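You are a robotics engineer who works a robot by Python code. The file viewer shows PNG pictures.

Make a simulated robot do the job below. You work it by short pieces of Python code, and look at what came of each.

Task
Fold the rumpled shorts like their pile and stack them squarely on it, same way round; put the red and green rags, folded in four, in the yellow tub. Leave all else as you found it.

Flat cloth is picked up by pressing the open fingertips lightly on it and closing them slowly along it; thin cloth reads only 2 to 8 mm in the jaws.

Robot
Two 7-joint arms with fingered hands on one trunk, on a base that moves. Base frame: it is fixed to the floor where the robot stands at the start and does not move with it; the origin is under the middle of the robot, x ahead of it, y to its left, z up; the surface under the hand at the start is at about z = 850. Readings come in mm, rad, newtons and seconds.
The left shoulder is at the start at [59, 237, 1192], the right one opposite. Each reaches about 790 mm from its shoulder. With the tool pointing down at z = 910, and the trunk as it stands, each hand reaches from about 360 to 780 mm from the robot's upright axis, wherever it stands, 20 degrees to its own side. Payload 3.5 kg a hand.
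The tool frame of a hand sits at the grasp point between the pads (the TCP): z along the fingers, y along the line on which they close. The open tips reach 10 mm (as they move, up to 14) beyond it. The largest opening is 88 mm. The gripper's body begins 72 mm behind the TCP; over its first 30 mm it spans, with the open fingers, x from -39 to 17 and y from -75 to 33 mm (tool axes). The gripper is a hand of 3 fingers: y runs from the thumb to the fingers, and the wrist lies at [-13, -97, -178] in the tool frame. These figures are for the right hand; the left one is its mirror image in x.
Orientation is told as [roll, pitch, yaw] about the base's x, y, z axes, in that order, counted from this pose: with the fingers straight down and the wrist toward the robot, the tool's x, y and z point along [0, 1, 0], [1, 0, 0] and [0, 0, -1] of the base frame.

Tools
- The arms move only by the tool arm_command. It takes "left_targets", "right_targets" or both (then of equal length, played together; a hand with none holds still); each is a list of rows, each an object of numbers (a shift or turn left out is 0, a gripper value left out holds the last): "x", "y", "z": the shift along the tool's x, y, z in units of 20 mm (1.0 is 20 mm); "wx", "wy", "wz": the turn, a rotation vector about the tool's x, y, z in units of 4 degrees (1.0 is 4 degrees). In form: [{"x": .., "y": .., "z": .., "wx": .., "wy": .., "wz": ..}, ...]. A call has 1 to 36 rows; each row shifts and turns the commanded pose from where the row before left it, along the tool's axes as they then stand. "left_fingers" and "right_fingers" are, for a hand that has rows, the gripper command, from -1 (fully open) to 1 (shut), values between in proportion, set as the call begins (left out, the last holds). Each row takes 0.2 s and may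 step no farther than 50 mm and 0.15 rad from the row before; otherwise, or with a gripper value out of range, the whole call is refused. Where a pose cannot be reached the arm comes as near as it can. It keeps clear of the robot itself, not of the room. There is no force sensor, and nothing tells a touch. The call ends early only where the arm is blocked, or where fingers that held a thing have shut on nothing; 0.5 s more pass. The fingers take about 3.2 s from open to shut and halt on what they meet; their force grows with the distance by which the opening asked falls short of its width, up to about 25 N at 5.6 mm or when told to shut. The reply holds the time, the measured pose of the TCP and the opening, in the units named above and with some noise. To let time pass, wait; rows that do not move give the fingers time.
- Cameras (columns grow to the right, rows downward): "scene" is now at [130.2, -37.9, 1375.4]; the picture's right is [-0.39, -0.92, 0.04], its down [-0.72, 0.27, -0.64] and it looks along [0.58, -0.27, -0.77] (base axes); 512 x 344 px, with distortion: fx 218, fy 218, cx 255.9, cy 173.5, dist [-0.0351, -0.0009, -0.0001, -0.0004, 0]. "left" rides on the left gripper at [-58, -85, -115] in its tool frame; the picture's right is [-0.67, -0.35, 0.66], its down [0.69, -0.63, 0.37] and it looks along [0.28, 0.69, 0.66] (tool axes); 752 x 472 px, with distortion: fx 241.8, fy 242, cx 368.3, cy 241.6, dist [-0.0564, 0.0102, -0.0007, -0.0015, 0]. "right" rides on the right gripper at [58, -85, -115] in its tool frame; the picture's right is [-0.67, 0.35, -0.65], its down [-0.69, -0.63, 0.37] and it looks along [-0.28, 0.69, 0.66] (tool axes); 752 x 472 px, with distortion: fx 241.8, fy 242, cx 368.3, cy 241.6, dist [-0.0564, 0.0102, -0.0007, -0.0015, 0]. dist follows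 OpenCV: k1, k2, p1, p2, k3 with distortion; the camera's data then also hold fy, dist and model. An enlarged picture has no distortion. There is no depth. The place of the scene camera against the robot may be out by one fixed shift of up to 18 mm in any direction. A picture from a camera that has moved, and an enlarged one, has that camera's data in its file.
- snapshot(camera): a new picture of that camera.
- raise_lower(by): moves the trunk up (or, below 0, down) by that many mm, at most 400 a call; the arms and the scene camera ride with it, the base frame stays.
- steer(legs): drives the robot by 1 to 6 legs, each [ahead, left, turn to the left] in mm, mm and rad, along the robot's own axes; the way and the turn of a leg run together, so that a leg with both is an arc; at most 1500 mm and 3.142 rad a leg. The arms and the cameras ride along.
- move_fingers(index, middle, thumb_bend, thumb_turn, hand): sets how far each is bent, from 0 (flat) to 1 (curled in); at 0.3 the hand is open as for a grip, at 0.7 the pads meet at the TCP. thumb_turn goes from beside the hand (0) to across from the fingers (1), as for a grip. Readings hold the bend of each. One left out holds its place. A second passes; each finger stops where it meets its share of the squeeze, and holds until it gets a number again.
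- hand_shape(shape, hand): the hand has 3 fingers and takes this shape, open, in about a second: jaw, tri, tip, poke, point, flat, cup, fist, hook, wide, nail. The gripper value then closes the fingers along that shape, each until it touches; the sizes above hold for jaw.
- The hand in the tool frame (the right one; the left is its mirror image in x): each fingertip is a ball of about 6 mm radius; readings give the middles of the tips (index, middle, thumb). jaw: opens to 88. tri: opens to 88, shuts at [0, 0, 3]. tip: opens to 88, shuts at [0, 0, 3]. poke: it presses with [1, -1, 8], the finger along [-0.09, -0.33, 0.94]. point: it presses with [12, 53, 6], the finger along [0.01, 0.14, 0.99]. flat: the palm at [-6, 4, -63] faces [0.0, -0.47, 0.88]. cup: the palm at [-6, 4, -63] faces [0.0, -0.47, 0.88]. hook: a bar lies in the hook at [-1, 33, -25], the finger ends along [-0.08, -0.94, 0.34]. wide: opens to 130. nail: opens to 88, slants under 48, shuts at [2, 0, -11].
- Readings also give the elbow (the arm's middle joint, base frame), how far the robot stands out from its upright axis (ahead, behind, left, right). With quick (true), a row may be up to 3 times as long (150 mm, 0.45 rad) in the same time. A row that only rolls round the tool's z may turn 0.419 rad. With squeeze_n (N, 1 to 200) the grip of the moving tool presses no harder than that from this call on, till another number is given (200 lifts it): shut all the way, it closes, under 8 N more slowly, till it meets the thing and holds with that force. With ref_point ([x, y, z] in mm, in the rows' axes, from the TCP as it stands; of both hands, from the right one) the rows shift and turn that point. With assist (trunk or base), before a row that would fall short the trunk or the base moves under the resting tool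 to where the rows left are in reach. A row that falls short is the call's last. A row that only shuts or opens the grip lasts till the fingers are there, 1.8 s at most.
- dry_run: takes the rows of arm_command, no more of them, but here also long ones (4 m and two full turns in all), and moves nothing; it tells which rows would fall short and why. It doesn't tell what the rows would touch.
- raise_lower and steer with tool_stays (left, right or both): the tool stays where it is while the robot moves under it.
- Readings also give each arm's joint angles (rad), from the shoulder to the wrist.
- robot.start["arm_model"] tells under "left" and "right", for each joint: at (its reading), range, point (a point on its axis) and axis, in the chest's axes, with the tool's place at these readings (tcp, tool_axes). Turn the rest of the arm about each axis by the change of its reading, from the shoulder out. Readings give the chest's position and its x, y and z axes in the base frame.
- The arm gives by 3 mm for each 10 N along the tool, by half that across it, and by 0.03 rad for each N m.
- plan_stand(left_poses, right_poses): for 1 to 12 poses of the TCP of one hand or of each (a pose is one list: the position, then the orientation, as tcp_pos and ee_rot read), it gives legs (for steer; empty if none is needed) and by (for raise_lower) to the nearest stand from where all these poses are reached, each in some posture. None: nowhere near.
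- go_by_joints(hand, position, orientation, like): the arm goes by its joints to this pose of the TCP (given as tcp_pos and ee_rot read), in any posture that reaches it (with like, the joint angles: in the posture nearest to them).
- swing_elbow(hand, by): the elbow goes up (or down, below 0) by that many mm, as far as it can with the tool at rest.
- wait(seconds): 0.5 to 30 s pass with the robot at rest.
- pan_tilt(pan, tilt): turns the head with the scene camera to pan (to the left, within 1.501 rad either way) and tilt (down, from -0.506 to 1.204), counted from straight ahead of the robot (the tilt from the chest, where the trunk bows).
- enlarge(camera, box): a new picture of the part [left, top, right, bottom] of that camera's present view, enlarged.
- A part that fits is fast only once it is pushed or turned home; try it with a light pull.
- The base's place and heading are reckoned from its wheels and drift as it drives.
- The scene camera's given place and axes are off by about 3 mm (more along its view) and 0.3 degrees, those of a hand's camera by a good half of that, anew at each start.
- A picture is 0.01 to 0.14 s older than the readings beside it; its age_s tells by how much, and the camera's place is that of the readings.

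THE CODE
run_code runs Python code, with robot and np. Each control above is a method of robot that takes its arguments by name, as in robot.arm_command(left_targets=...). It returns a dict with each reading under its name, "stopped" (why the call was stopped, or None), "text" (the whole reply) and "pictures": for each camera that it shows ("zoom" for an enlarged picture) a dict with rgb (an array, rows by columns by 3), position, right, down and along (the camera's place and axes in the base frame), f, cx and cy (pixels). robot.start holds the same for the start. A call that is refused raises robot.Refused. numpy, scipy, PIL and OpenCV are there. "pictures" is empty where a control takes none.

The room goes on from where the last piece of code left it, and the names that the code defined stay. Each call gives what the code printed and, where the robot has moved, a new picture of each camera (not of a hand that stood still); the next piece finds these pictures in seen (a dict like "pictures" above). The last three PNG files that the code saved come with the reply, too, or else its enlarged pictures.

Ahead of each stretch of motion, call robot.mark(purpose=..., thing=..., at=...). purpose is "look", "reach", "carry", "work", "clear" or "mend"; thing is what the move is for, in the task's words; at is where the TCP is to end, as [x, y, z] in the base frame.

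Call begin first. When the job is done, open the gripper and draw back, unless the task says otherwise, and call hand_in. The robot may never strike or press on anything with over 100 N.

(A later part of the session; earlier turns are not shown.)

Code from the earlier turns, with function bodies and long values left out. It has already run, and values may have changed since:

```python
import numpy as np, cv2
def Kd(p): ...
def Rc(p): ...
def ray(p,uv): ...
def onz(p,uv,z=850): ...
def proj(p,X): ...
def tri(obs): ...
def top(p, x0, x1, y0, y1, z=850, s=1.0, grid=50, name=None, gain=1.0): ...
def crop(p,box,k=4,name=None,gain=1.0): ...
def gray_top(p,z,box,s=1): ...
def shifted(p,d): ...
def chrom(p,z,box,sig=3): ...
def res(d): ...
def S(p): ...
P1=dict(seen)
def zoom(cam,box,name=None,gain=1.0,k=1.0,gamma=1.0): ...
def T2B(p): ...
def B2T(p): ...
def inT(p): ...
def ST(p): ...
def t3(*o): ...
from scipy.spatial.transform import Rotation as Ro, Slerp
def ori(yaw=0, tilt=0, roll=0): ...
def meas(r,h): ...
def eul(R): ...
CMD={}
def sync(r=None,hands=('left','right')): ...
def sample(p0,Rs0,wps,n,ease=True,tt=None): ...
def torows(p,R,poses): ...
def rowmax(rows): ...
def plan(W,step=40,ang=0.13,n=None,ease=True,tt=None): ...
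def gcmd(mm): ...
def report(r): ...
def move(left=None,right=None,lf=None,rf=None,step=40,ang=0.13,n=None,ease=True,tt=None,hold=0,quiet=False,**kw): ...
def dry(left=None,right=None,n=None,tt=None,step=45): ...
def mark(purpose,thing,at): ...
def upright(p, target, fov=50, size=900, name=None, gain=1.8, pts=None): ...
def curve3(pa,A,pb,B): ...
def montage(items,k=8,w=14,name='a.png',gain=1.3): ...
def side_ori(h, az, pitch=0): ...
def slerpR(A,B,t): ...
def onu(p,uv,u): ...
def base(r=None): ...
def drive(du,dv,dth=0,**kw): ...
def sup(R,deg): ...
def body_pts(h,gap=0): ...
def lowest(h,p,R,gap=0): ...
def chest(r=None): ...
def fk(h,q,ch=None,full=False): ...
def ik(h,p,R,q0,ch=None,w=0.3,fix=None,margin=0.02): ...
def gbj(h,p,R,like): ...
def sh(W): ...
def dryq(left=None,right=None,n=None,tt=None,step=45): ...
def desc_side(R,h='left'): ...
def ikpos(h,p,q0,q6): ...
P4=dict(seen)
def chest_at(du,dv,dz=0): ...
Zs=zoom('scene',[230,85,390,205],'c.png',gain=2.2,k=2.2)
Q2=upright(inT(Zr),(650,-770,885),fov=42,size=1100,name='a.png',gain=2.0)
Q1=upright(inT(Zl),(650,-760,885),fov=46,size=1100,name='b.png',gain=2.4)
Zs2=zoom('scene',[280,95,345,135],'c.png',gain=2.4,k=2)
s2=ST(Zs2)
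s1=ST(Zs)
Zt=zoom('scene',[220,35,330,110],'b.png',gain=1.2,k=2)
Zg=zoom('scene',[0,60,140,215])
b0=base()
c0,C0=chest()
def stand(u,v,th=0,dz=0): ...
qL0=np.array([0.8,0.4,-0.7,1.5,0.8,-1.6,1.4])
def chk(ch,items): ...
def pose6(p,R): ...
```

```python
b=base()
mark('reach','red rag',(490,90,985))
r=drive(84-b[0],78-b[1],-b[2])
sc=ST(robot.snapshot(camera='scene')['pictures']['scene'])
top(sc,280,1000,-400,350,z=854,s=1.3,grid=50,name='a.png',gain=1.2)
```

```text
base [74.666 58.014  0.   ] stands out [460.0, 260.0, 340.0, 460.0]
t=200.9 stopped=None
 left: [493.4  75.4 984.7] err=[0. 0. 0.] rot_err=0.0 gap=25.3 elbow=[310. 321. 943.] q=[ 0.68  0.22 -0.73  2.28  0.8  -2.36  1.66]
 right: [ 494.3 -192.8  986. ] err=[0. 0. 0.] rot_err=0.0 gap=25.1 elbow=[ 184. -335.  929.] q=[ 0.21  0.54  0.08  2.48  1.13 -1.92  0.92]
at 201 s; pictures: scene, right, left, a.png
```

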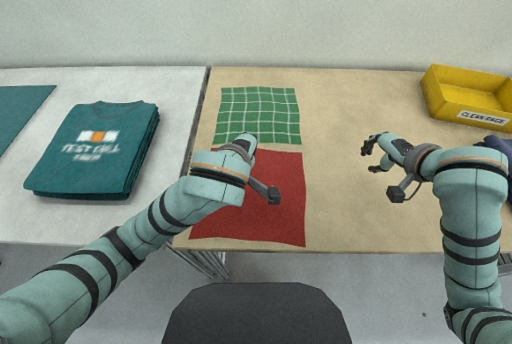

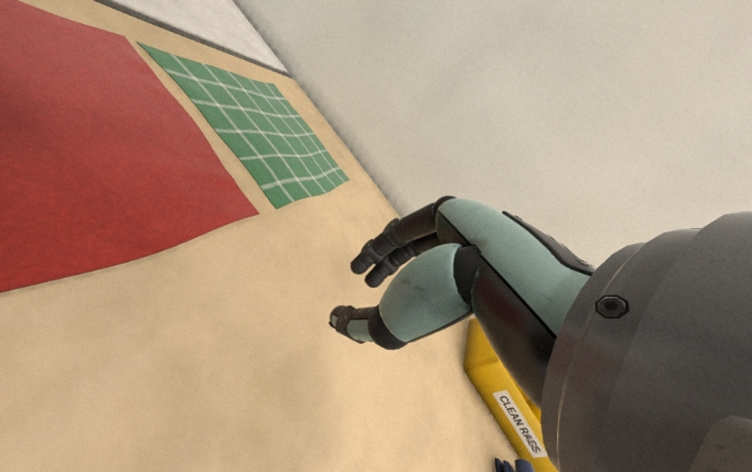

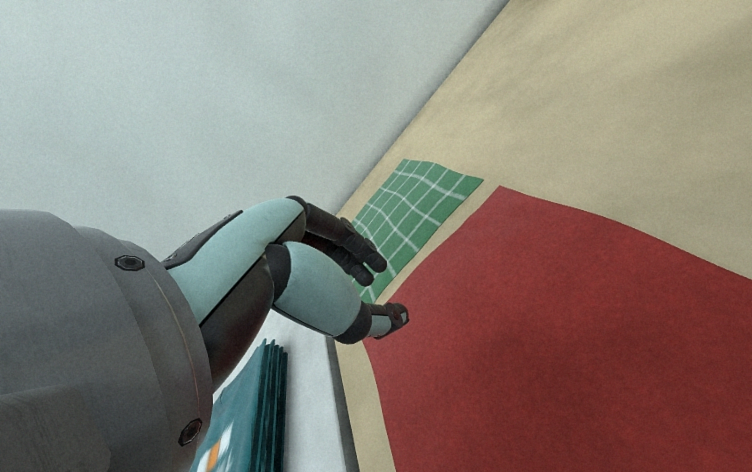

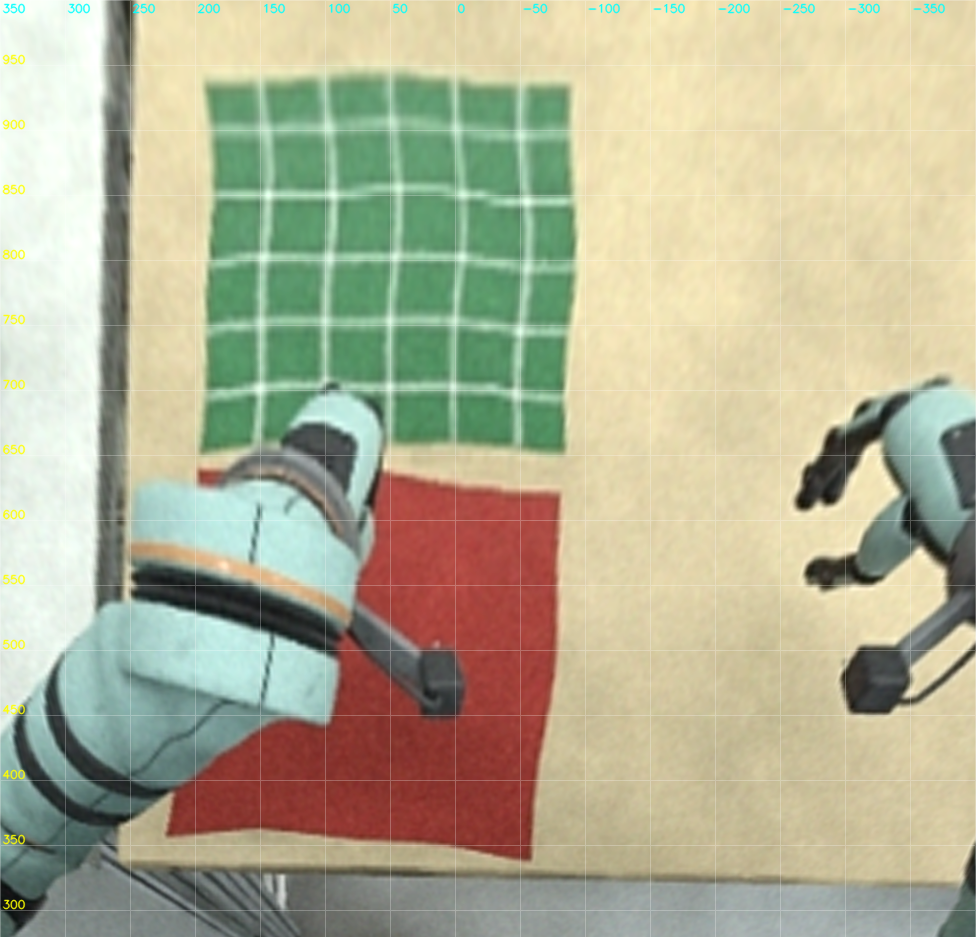

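```python
pr,pl=inT(seen['right']),inT(seen['left'])
print('R cam red FR,FL',onz(pr,[(258,213),(125,36)],854).round(),'green NR,FR,NL,FL',onz(pr,[(277,209),(349,180),(137,42),(276,83)],854).round())
print('L cam red FR',onz(pl,[(500,186)],854).round(),'green NR,FR',onz(pl,[(484,180),(403,159)],854).round())
def corners(p,box,col,z=854):
    im=top(p,*box,z=z,s=1,grid=0).astype(float)
    R_,G_,B_=im[...,0],im[...,1],im[...,2]
    m=((R_>1.6*G_)&(R_>50)) if col=='red' else (G_>R_*1.0+2)&(G_>B_*1.0-8)
    m=cv2.morphologyEx(m.astype(np.uint8),cv2.MORPH_CLOSE,np.ones((9,9)))
    c=max(cv2.findContours(m,cv2.RETR_EXTERNAL,cv2.CHAIN_APPROX_NONE)[0],key=cv2.contourArea)[:,0]
    P=np.c_[box[1]-c[:,1],box[3]-c[:,0]]
    return {n:P[np.argmax(P@d)].tolist() for n,d in dict(NL=(-1,1),NR=(-1,-1),FL=(1,1),FR=(1,-1)).items()},P
print('scene red',corners(sc,(320,660,-120,250),'red')[0],'green',corners(sc,(640,980,-120,235),'green')[0])
```

```text
R cam red FR,FL [[616. -81. 854.]
 [641. 201. 854.]] green NR,FR,NL,FL [[650. -86. 854.]
 [928. -91. 854.]
 [652. 196. 854.]
 [953. 198. 854.]]
L cam red FR [[617. -80. 854.]] green NR,FR [[650. -83. 854.]
 [934. -87. 854.]]
scene red {'NL': [360, 221], 'NR': [340, -56], 'FL': [631, 60], 'FR': [617, -79]} green {'NL': [651, 195], 'NR': [650, -81], 'FL': [938, 193], 'FR': [936, -86]}
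at 201 s; pictures: none, as the robot has not moved
```

```python
Ry=ori(-4.2)
gL=np.array([496.5,174,859.8]);gR=np.array([481,-36,859.5])
WL=[(gL+[0,-3,40],Ry),(gL+[0,0,10],Ry),(gL,Ry)];WR=[(gR+[0,-6,40],Ry),(gR+[0,0,10],Ry),(gR,Ry)]
t=dryq(left=WL,right=WR,n=12,tt=[7,9.5,12]);print(t)
assert 'every row' in t
mark('reach','red rag',gR)
r=move(left=WL,right=WR,n=12,tt=[7,9.5,12],lf=72,rf=72,hold=1)
print(r['left_fingertips'],r['right_fingertips'])
```

```text
every row is in reach
t=203.5 stopped=None
 left: [495.8 172.8 861.3] err=[-0.7 -1.2  1.5] rot_err=0.4 gap=73.3 elbow=[251. 414. 933.] q=[ 0.45  0.49 -0.65  2.17  0.8  -2.    1.5 ]
 right: [480.1 -37.7 860.3] err=[-0.9 -1.7  0.8] rot_err=0.3 gap=72.2 elbow=[ 221. -239.  901.] q=[ 0.35  0.27 -0.61  2.17  0.65 -2.17  1.55]
[[-5.1, 40.9, 3.1], [8.4, 41.8, 3.8], [0.0, -42.7, 3.2]] [[4.7, 41.9, 4.4], [-9.0, 41.6, 3.3], [-0.2, -42.3, 2.9]]
at 204 s; pictures: scene, right, left
```

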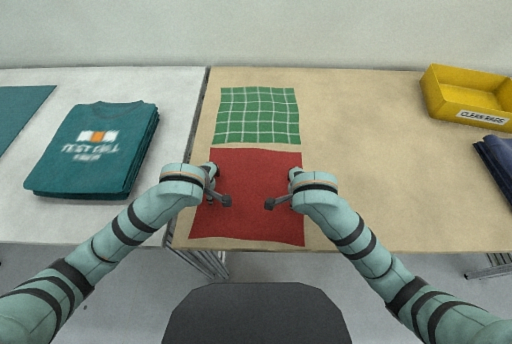

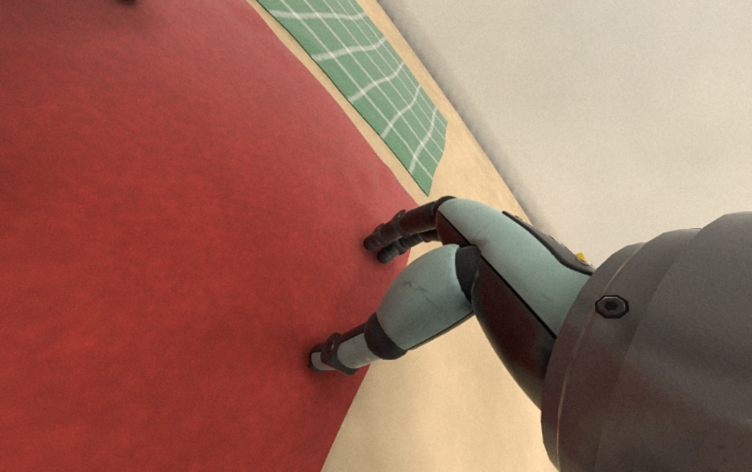

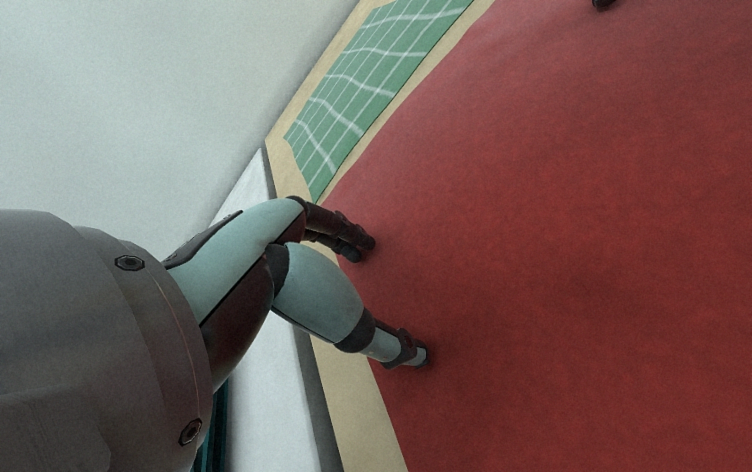

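```python
gL[2]=859.0;gR[2]=858.3
mark('work','red rag',gR)
r=move(left=[(gL,None)],right=[(gR,None)],n=1,quiet=True)
r=move(left=[(gL,None)],right=[(gR,None)],n=1,hold=4,lf=0,rf=0)
print(r['left_fingertips'],r['right_fingertips'])
sc=ST(zoom('scene',[160,120,340,260],'b.png',gain=1.3,k=2))
top(sc,320,680,-150,280,z=854,s=2,grid=50,name='a.png',gain=1.3)
```

```text
t=208.6 stopped=None
 left: [495.4 172.2 861.2] err=[-1.1 -1.8  2.2] rot_err=0.2 gap=0.0 elbow=[251. 413. 932.] q=[ 0.45  0.49 -0.65  2.17  0.81 -2.    1.5 ]
 right: [480.1 -37.2 860. ] err=[-0.9 -1.2  1.7] rot_err=0.3 gap=0.0 elbow=[ 222. -239.  901.] q=[ 0.35  0.27 -0.61  2.17  0.65 -2.17  1.55]
[[-6.2, 5.1, 2.8], [10.8, 1.5, 1.9], [0.3, -6.6, 1.8]] [[5.5, 0.8, 3.1], [-10.1, 0.1, 1.8], [0.1, -8.6, 2.0]]
at 209 s; pictures: scene, right, left, b.png, a.png
```

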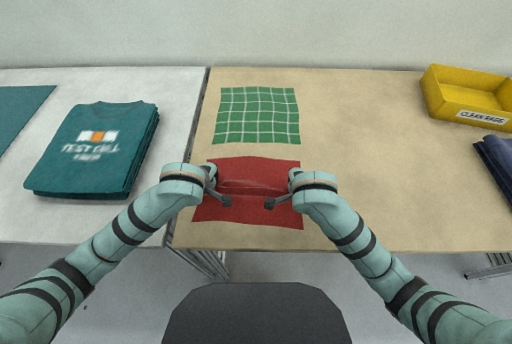

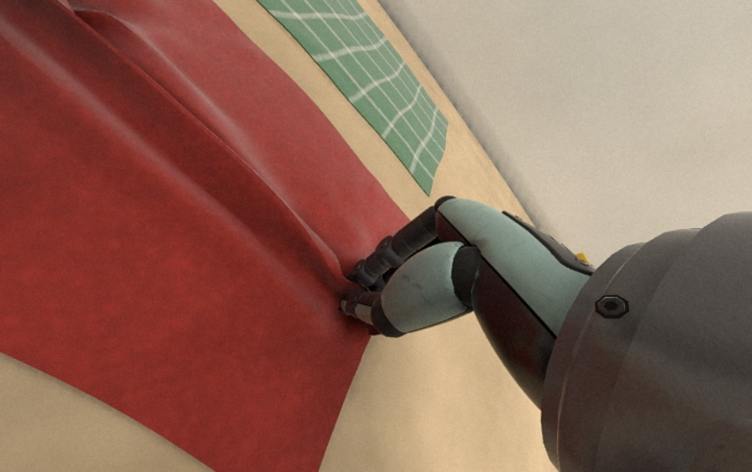

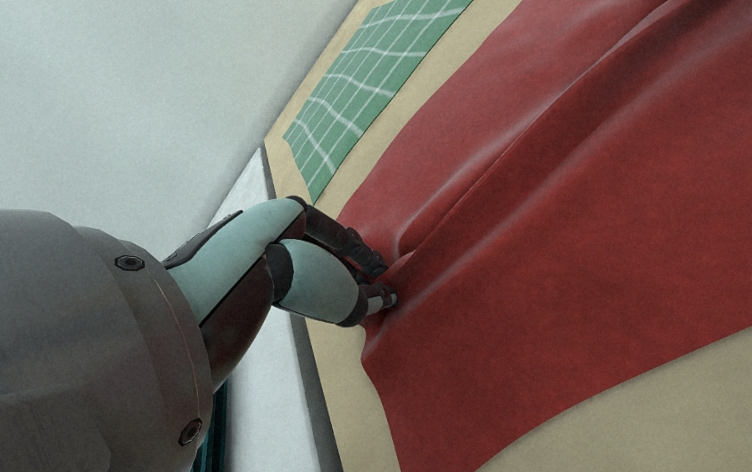

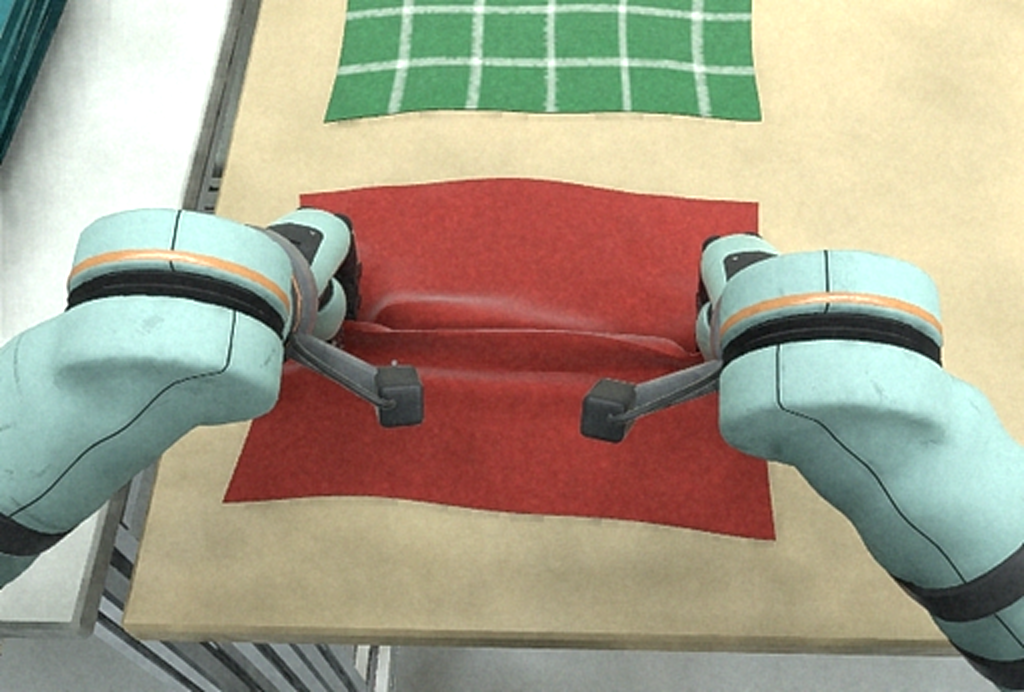

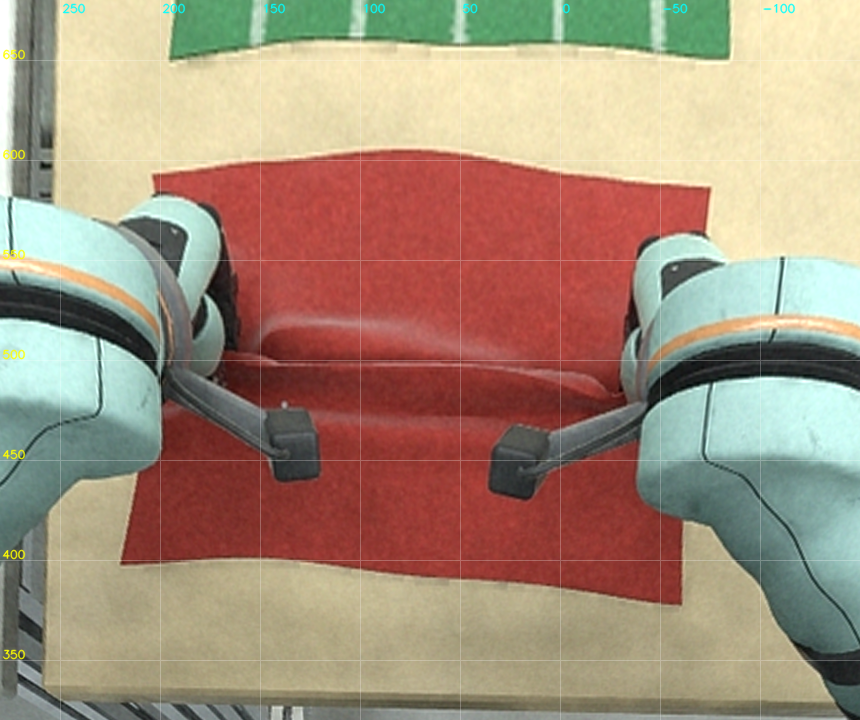

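```python
mark('work','red rag',gR+[20,-20,150])
WL=[(gL+[0,0,70],Ry),((520,140,1010),ori(0,15))];WR=[(gR+[0,0,70],Ry),((520,-70,1010),ori(0,15))]
t=dryq(left=WL,right=WR,n=11,tt=[5,11]);print(t)
assert 'every row' in t
r=move(left=WL,right=WR,n=11,tt=[5,11])
print(r['left_fingertips'],r['right_fingertips'])
Zr=zoom('right',[250,190,470,400])
Q2=upright(inT(Zr),CMD['right'][0],fov=45,size=900,name='a.png',gain=1.8)
Zl=zoom('left',[280,190,500,400])
Q1=upright(inT(Zl),CMD['left'][0],fov=45,size=900,name='b.png',gain=2.0)
Zs=zoom('scene',[160,80,380,230],'c.png',gain=1.4,k=2)
```

```text
every row is in reach
t=211.4 stopped=None
 left: [ 520.   137.8 1010.2] err=[ 0.  -2.2  0.2] rot_err=0.4 gap=0.0 elbow=[317. 336. 949.] q=[ 0.69  0.26 -0.56  2.31  0.96 -2.56  1.76]
 right: [ 519.8  -72.2 1010. ] err=[-0.2 -2.2  0. ] rot_err=0.2 gap=0.0 elbow=[ 288. -241.  934.] q=[ 0.57  0.3  -0.38  2.4   0.92 -2.45  1.54]
[[-6.2, 5.1, 2.8], [10.8, 1.5, 1.9], [0.3, -6.6, 1.8]] [[5.5, -0.2, 3.0], [-7.9, -0.6, 2.4], [0.1, -8.6, 2.0]]
at 212 s; pictures: scene, right, left, a.png, b.png, c.png
```

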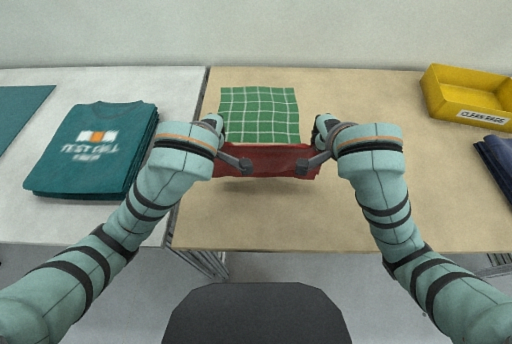

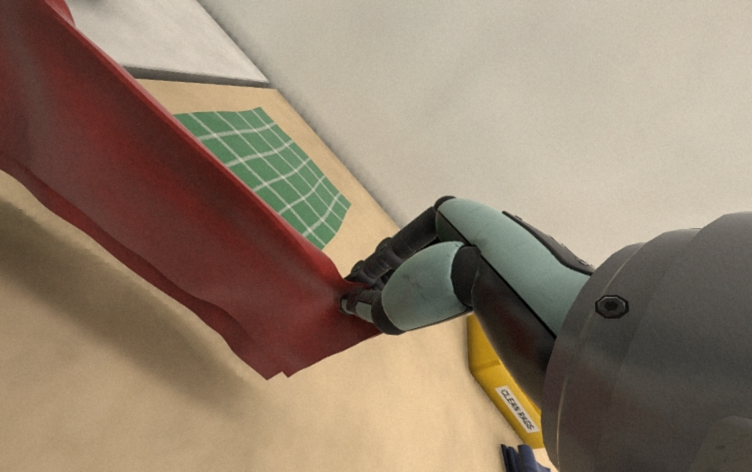

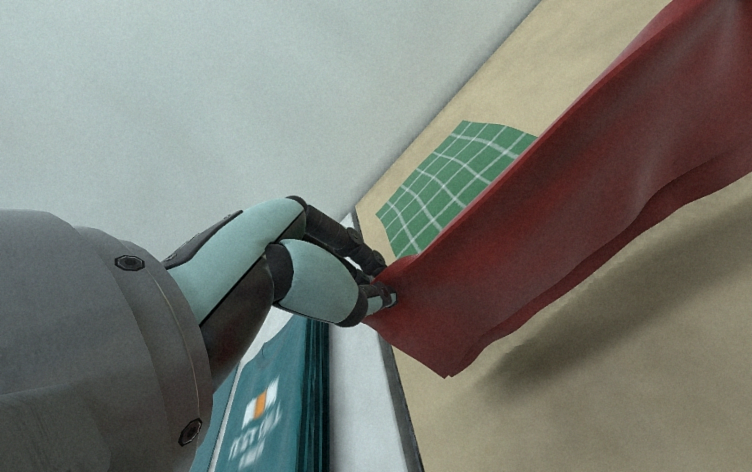

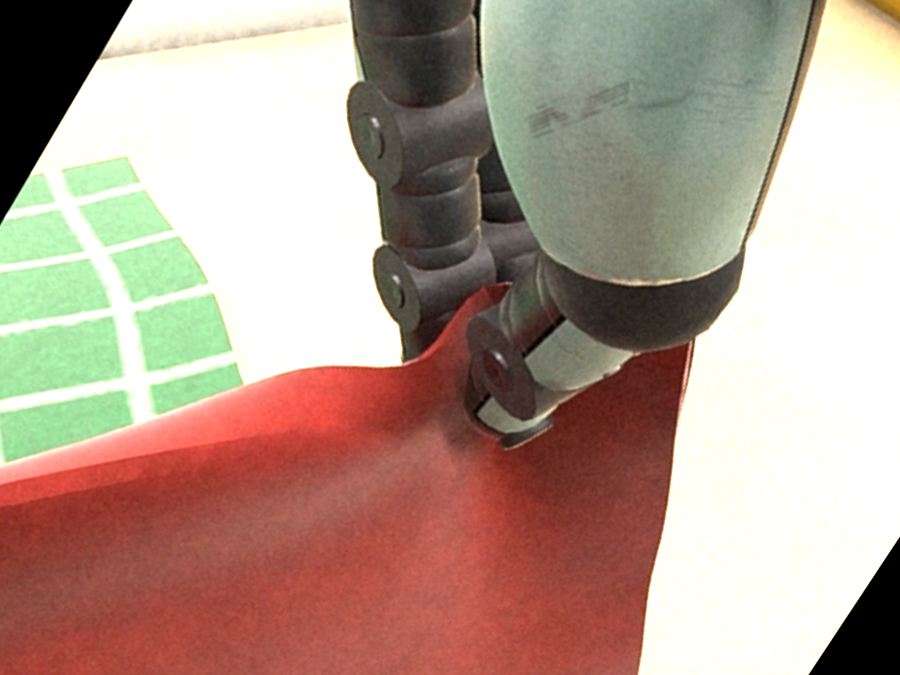

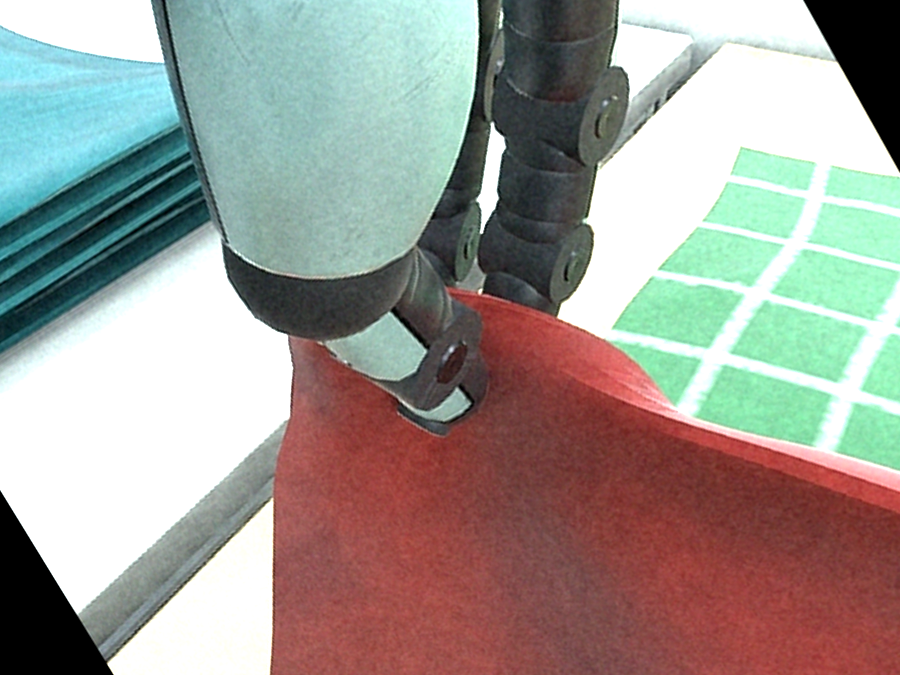

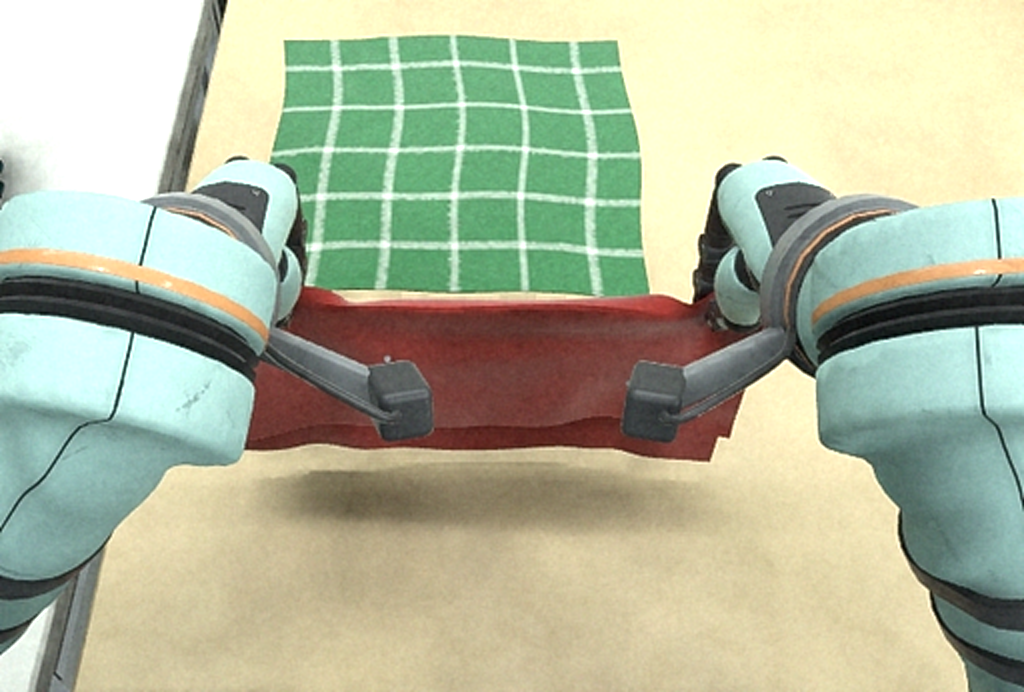

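```python
def laypath(vl,vr,path): return [((u,vl,z),ori(0,t)) for u,z,t in path],[((u,vr,z),ori(0,t)) for u,z,t in path]
WL,WR=laypath(-125,-336,[(650,1000,25),(640,965,27),(600,925,31),(555,888,34),(512,868,35)])
tt=[12,15,19,23,27]
t=dryq(left=WL,right=WR,n=27,tt=tt);print(t)
assert 'every row' in t
mark('work','red rag',WR[-1][0])
r=move(left=WL,right=WR,n=27,tt=tt)
Zs=zoom('scene',[280,120,460,240],'c.png',gain=1.4,k=2)
```

```text
every row is in reach
t=218.5 stopped=None
 left: [ 511.9 -127.6  867.6] err=[-0.1 -2.6 -0.4] rot_err=0.3 gap=0.0 elbow=[ 359.  162. 1035.] q=[ 1.21 -0.18 -1.57  1.27  0.55 -2.08  2.54]
 right: [ 512.5 -338.1  867.1] err=[ 0.5 -2.1 -0.9] rot_err=0.3 gap=0.0 elbow=[  43. -349.  940.] q=[-0.25  0.57  0.17  2.05  0.65 -0.54  0.26]
at 219 s; pictures: scene, right, left, c.png
```

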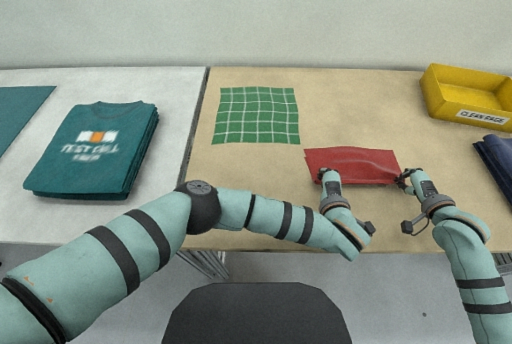

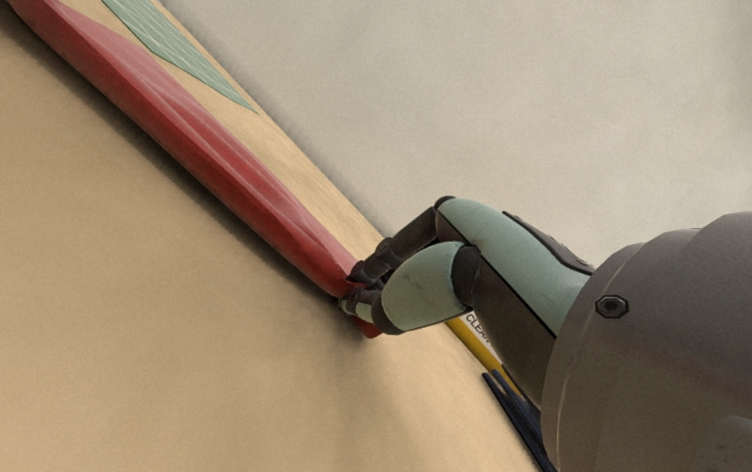

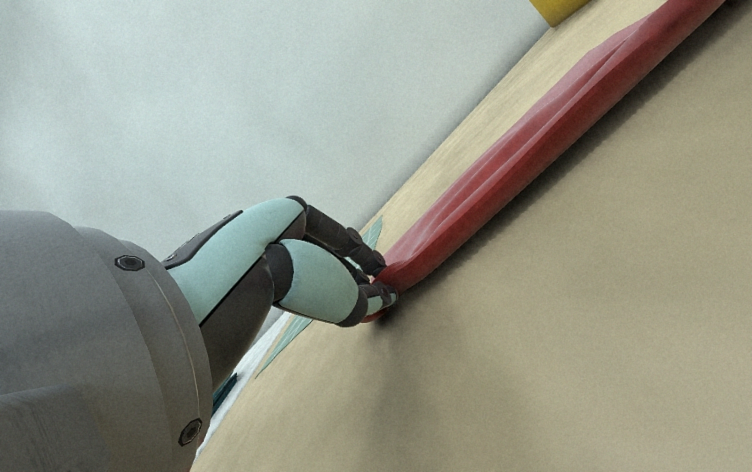

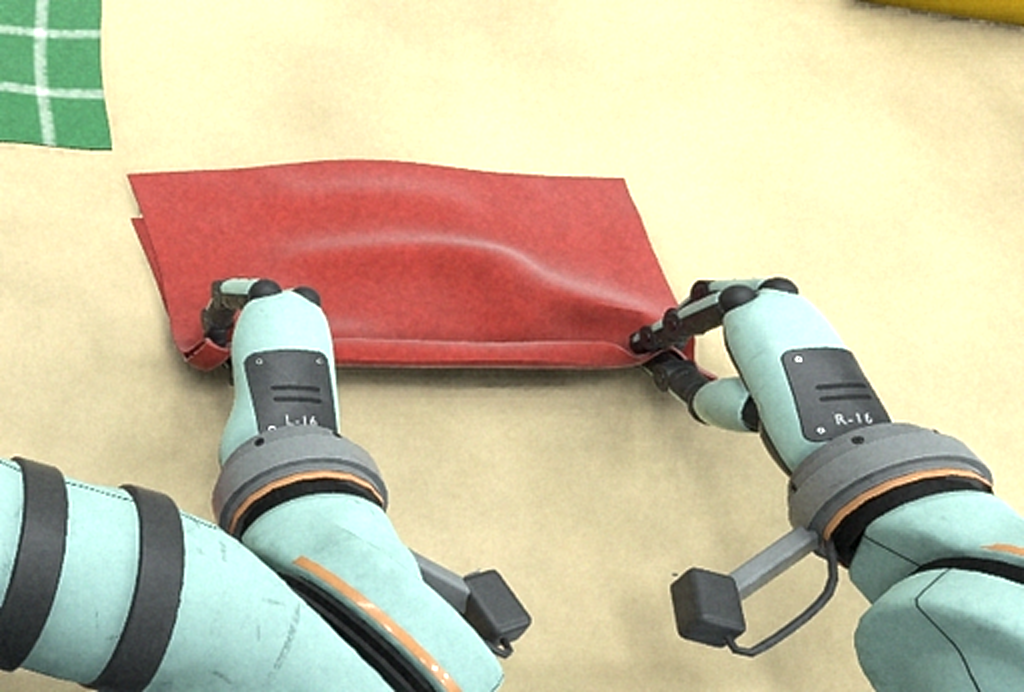

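```python
mark('clear','red rag',(480,-336,960))
r=move(left=[((511,-125,873),None)],right=[((511,-336,873),None)],lf=20,rf=20,n=2,hold=2,ease=False,quiet=True)
WL=[((478,-125,876),ori(0,33)),((480,-70,930),ori(0,18)),((520,60,975),ori(0,5))];WR=[((478,-336,876),ori(0,33)),((465,-345,930),ori(5,20)),((470,-380,975),ori(15,8))]
t=dryq(left=WL,right=WR,n=12,tt=[4,7.5,12]);print(t)
assert 'every row' in t
r=move(left=WL,right=WR,n=12,tt=[4,7.5,12],lf=36,rf=36)
Zs=zoom('scene',[280,120,440,220],'c.png',gain=1.4,k=2)
top(ST(Zs),440,680,-420,-50,z=855,s=3,grid=50,name='a.png',gain=1.3)
```

```text
every row is in reach
t=222.6 stopped=None
 left: [519.9  57.3 974.3] err=[-0.1 -2.7 -0.7] rot_err=0.2 gap=36.3 elbow=[ 398.  342. 1048.] q=[ 1.09  0.41 -0.96  2.05  1.32 -2.44  2.3 ]
 right: [ 471.1 -382.7  973.6] err=[ 1.1 -2.7 -1.4] rot_err=0.4 gap=34.5 elbow=[  73. -475. 1118.] q=[-0.36  1.29  0.44  2.08  1.63 -1.01  0.29]
at 223 s; pictures: scene, right, left, c.png, a.png
```

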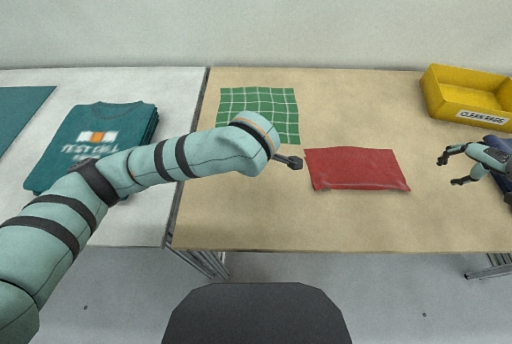

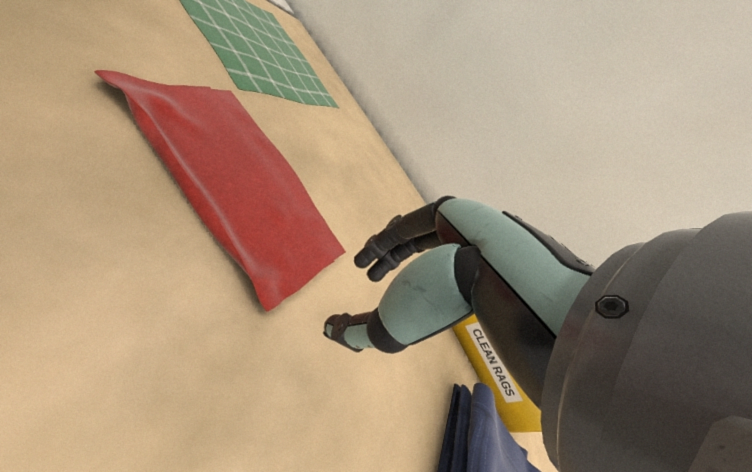

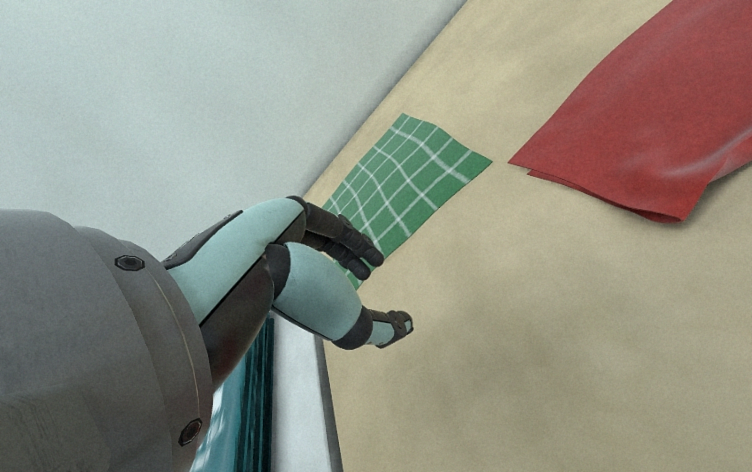

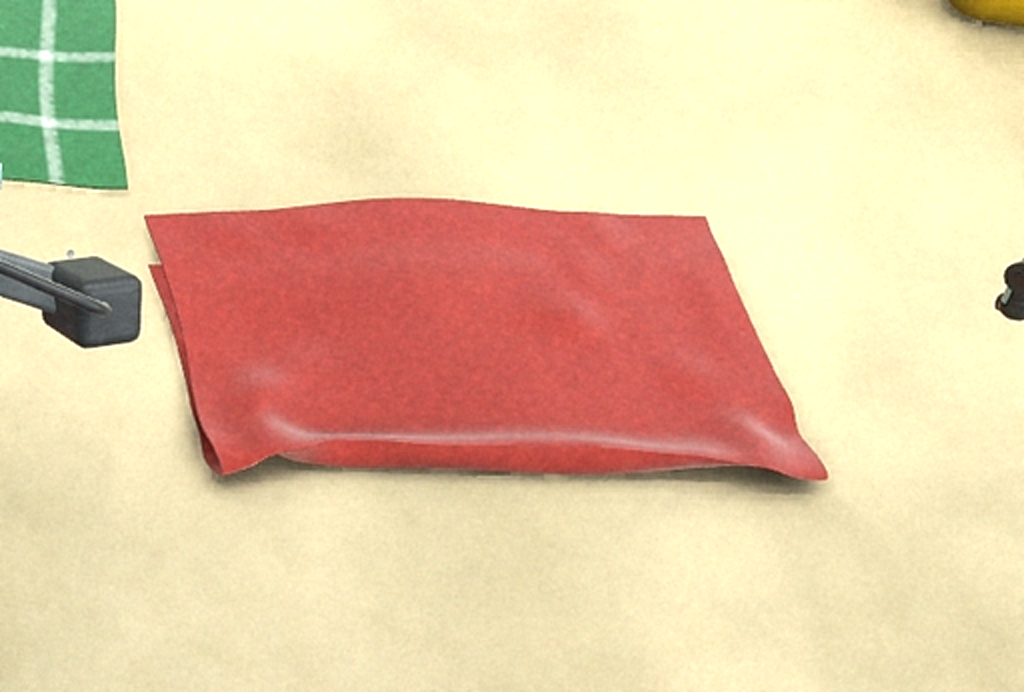

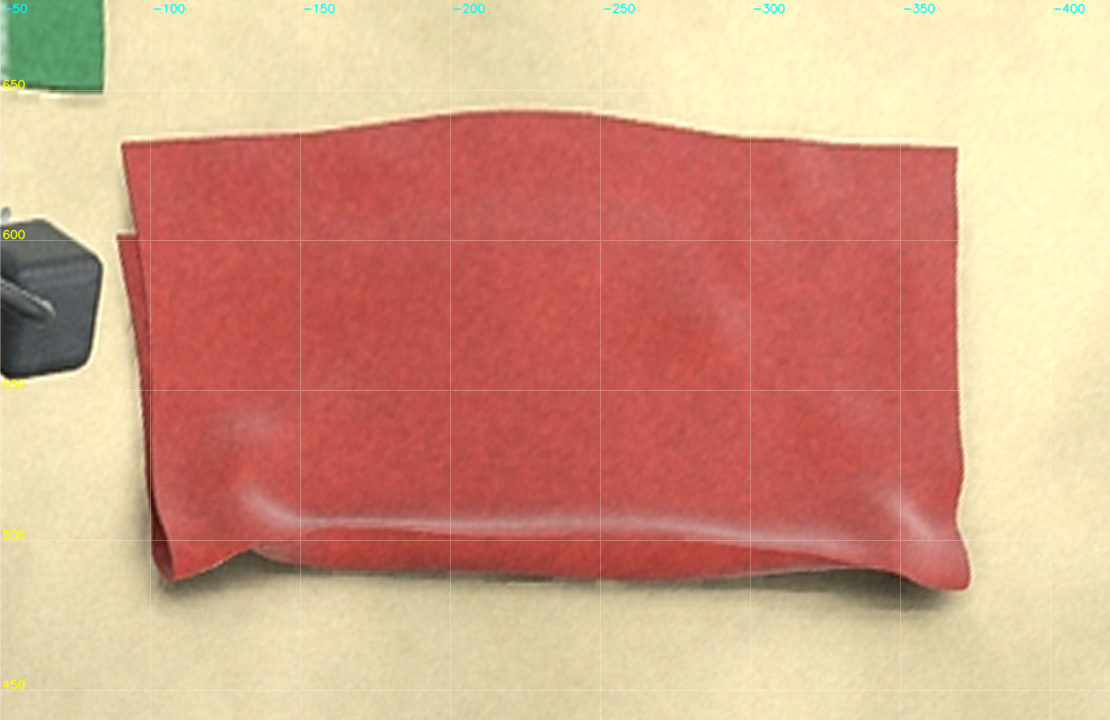

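```python
gL=np.array([795,162,859.3]);gR=np.array([794,-48,859.3]);Ry=ori(0)
WL=[(gL+[-25,0,45],Ry),(gL+[0,0,10],Ry),(gL,Ry)];WR=[((640,-170,965),ori(5,3)),(gR+[-25,0,45],Ry),(gR+[0,0,10],Ry),(gR,Ry)]
dry(left=WL,right=WR)
```

```text
15 rows: left hand would fall short: row 15 (row 15: the arm is stretched; short by 6.0 mm and 0.0 rad; the last pose is in reach with the trunk moved by -100.0 mm; with assist the robot looks for a place from which the rows are in reach)
left fingertips at the last pose, as now bent (base frame): [[832.0, 45.0, 856.0], [834.0, 59.0, 857.0], [784.0, 57.0, 857.0]]
right fingertips at the last pose, as now bent (base frame): [[806.0, -153.0, 856.0], [803.0, -167.0, 856.0], [756.0, -151.0, 856.0]]
at 223 s; pictures: scene
```

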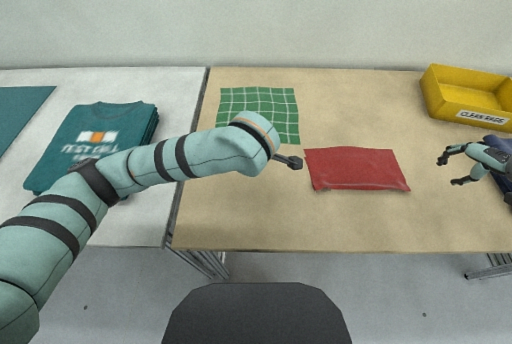

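```python
print('leg foot',onz(ST(seen['scene']),[(228,279)],0).round())
mark('reach','green rag',gR)
r=drive(22,0)
sc=ST(robot.snapshot(camera='scene')['pictures']['scene'])
pl=inT(robot.snapshot(camera='left')['pictures']['left']);pr=inT(robot.snapshot(camera='right')['pictures']['right'])
print('scene',corners(sc,(640,980,-120,235),'green')[0]);print('left',corners(pl,(640,980,-120,20),'green')[0]);print('right',corners(pr,(640,980,-120,150),'green')[0])
dry(left=WL,right=WR)
```

```text
leg foot [[366. 218.   0.]]
base [ 9.6539e+01  5.8922e+01 -4.0000e-03] stands out [500.0, 260.0, 350.0, 600.0]
t=223.9 stopped=None
 left: [543.7  58.2 973.8] err=[0. 0. 0.] rot_err=0.0 gap=36.3 elbow=[ 420.  342. 1048.] q=[ 1.09  0.41 -0.96  2.05  1.34 -2.45  2.3 ]
 right: [ 495.2 -381.4  972.8] err=[0. 0. 0.] rot_err=0.0 gap=34.5 elbow=[  95. -474. 1118.] q=[-0.36  1.3   0.44  2.08  1.63 -1.01  0.29]
scene {'NL': [641, 235], 'NR': [652, -84], 'FL': [939, 190], 'FR': [935, -88]}
left {'NL': [657, 20], 'NR': [650, -83], 'FL': [946, 20], 'FR': [939, -89]}
right {'NL': [661, 70], 'NR': [651, -83], 'FL': [936, 150], 'FR': [927, -87]}
15 rows: every row is in reach
left fingertips at the last pose, as now bent (base frame): [[831.0, 47.0, 858.0], [833.0, 61.0, 858.0], [783.0, 59.0, 859.0]]
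right fingertips at the last pose, as now bent (base frame): [[803.0, -151.0, 858.0], [800.0, -165.0, 858.0], [754.0, -149.0, 858.0]]
at 224 s; pictures: scene, right, left
```

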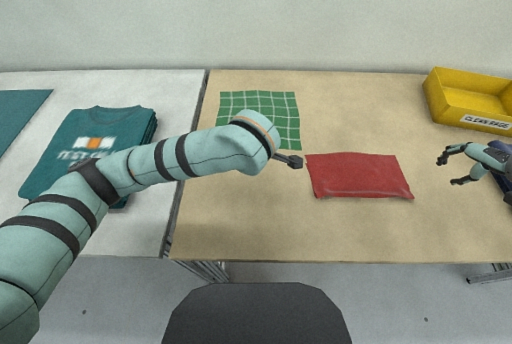

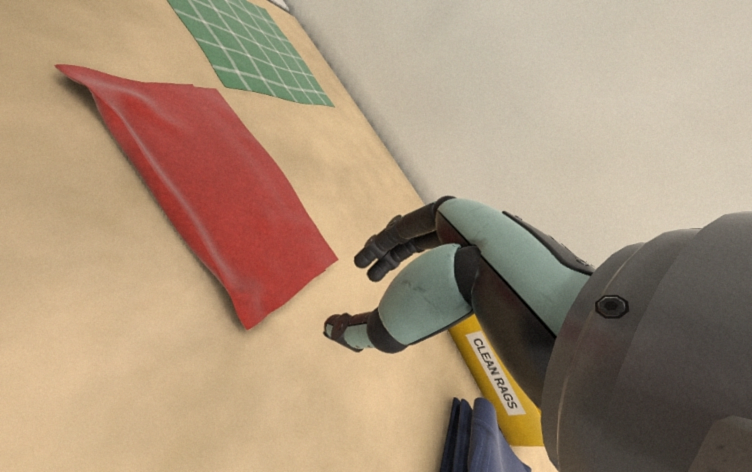

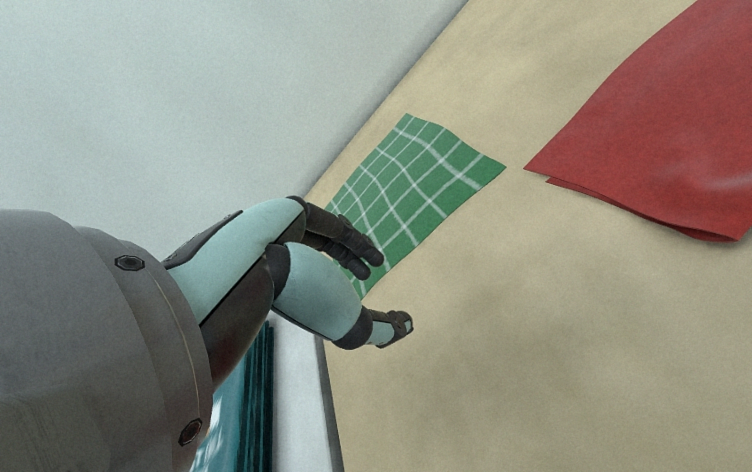

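```python
gL=np.array([799,160,859.5]);gR=np.array([798,-50,859.0])
WL=[(gL+[-25,0,45],Ry),(gL+[0,0,10],Ry),(gL,Ry)];WR=[((640,-170,965),ori(5,3)),(gR+[-25,0,45],Ry),(gR+[0,0,10],Ry),(gR,Ry)]
WL=[((680,120,960),ori(0,3))]+WL
tt=[7,13,15.5,18]
t=dryq(left=WL,right=WR,n=18,tt=tt);print(t)
assert 'every row' in t
mark('reach','green rag',gR)
r=move(left=WL,right=WR,n=18,tt=tt,lf=40,rf=40,hold=1)
print(r['left_fingertips'],r['right_fingertips'])
```

```text
every row is in reach
t=228.4 stopped=None
 left: [798.2 160.  861.7] err=[-0.8 -0.   2.2] rot_err=0.2 gap=39.6 elbow=[ 441.  295. 1085.] q=[ 1.25  0.3  -0.88  0.68  0.94 -1.09  0.98]
 right: [795.6 -50.  860.7] err=[-2.4 -0.   1.7] rot_err=0.2 gap=40.0 elbow=[ 436. -185. 1075.] q=[ 1.21  0.3  -0.79  0.73  0.88 -1.13  0.97]
[[-5.0, 25.9, 3.3], [9.3, 26.2, 3.1], [0.0, -26.7, 2.2]] [[5.1, 25.7, 3.0], [-10.3, 26.1, 2.7], [0.8, -27.2, 1.7]]
at 228 s; pictures: scene, right, left
```

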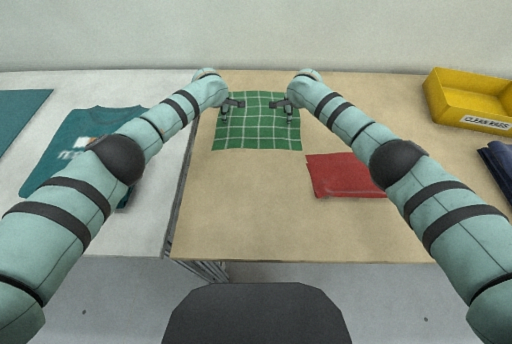

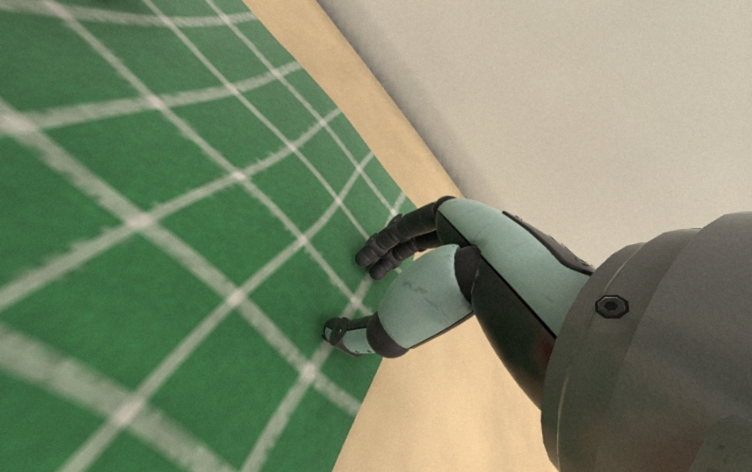

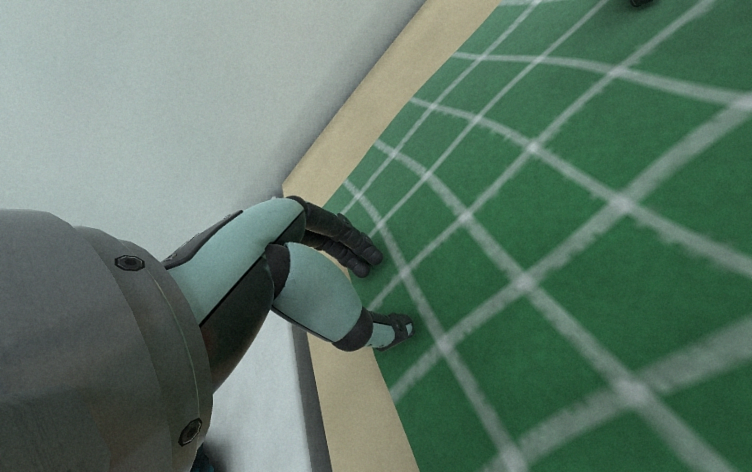

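```python
mark('work','green rag',gR)
r=move(left=[(gL+[0,0,-0.4],None)],right=[(gR+[0,0,-0.4],None)],n=1,hold=8,lf=0,rf=0)
print(r['left_fingertips'],r['right_fingertips'])
sc=ST(zoom('scene',[190,70,330,165],'b.png',gain=1.3,k=2))
top(sc,620,960,-130,240,z=854,s=2,grid=50,name='a.png',gain=1.3)
```

```text
t=232.2 stopped=None
 left: [798.  160.2 862. ] err=[-1.   0.2  2.9] rot_err=0.2 gap=0.0 elbow=[ 442.  294. 1085.] q=[ 1.25  0.29 -0.88  0.67  0.94 -1.09  0.98]
 right: [795.  -49.9 861.8] err=[-3.   0.1  3.2] rot_err=0.2 gap=0.0 elbow=[ 437. -185. 1075.] q=[ 1.21  0.3  -0.79  0.73  0.88 -1.13  0.96]
[[-6.0, 1.3, 3.0], [8.8, -0.1, 1.7], [0.1, -7.9, 3.2]] [[4.8, 0.2, 2.9], [-10.4, 1.2, 5.0], [-0.3, -8.7, 2.9]]
at 232 s; pictures: scene, right, left, b.png, a.png
```

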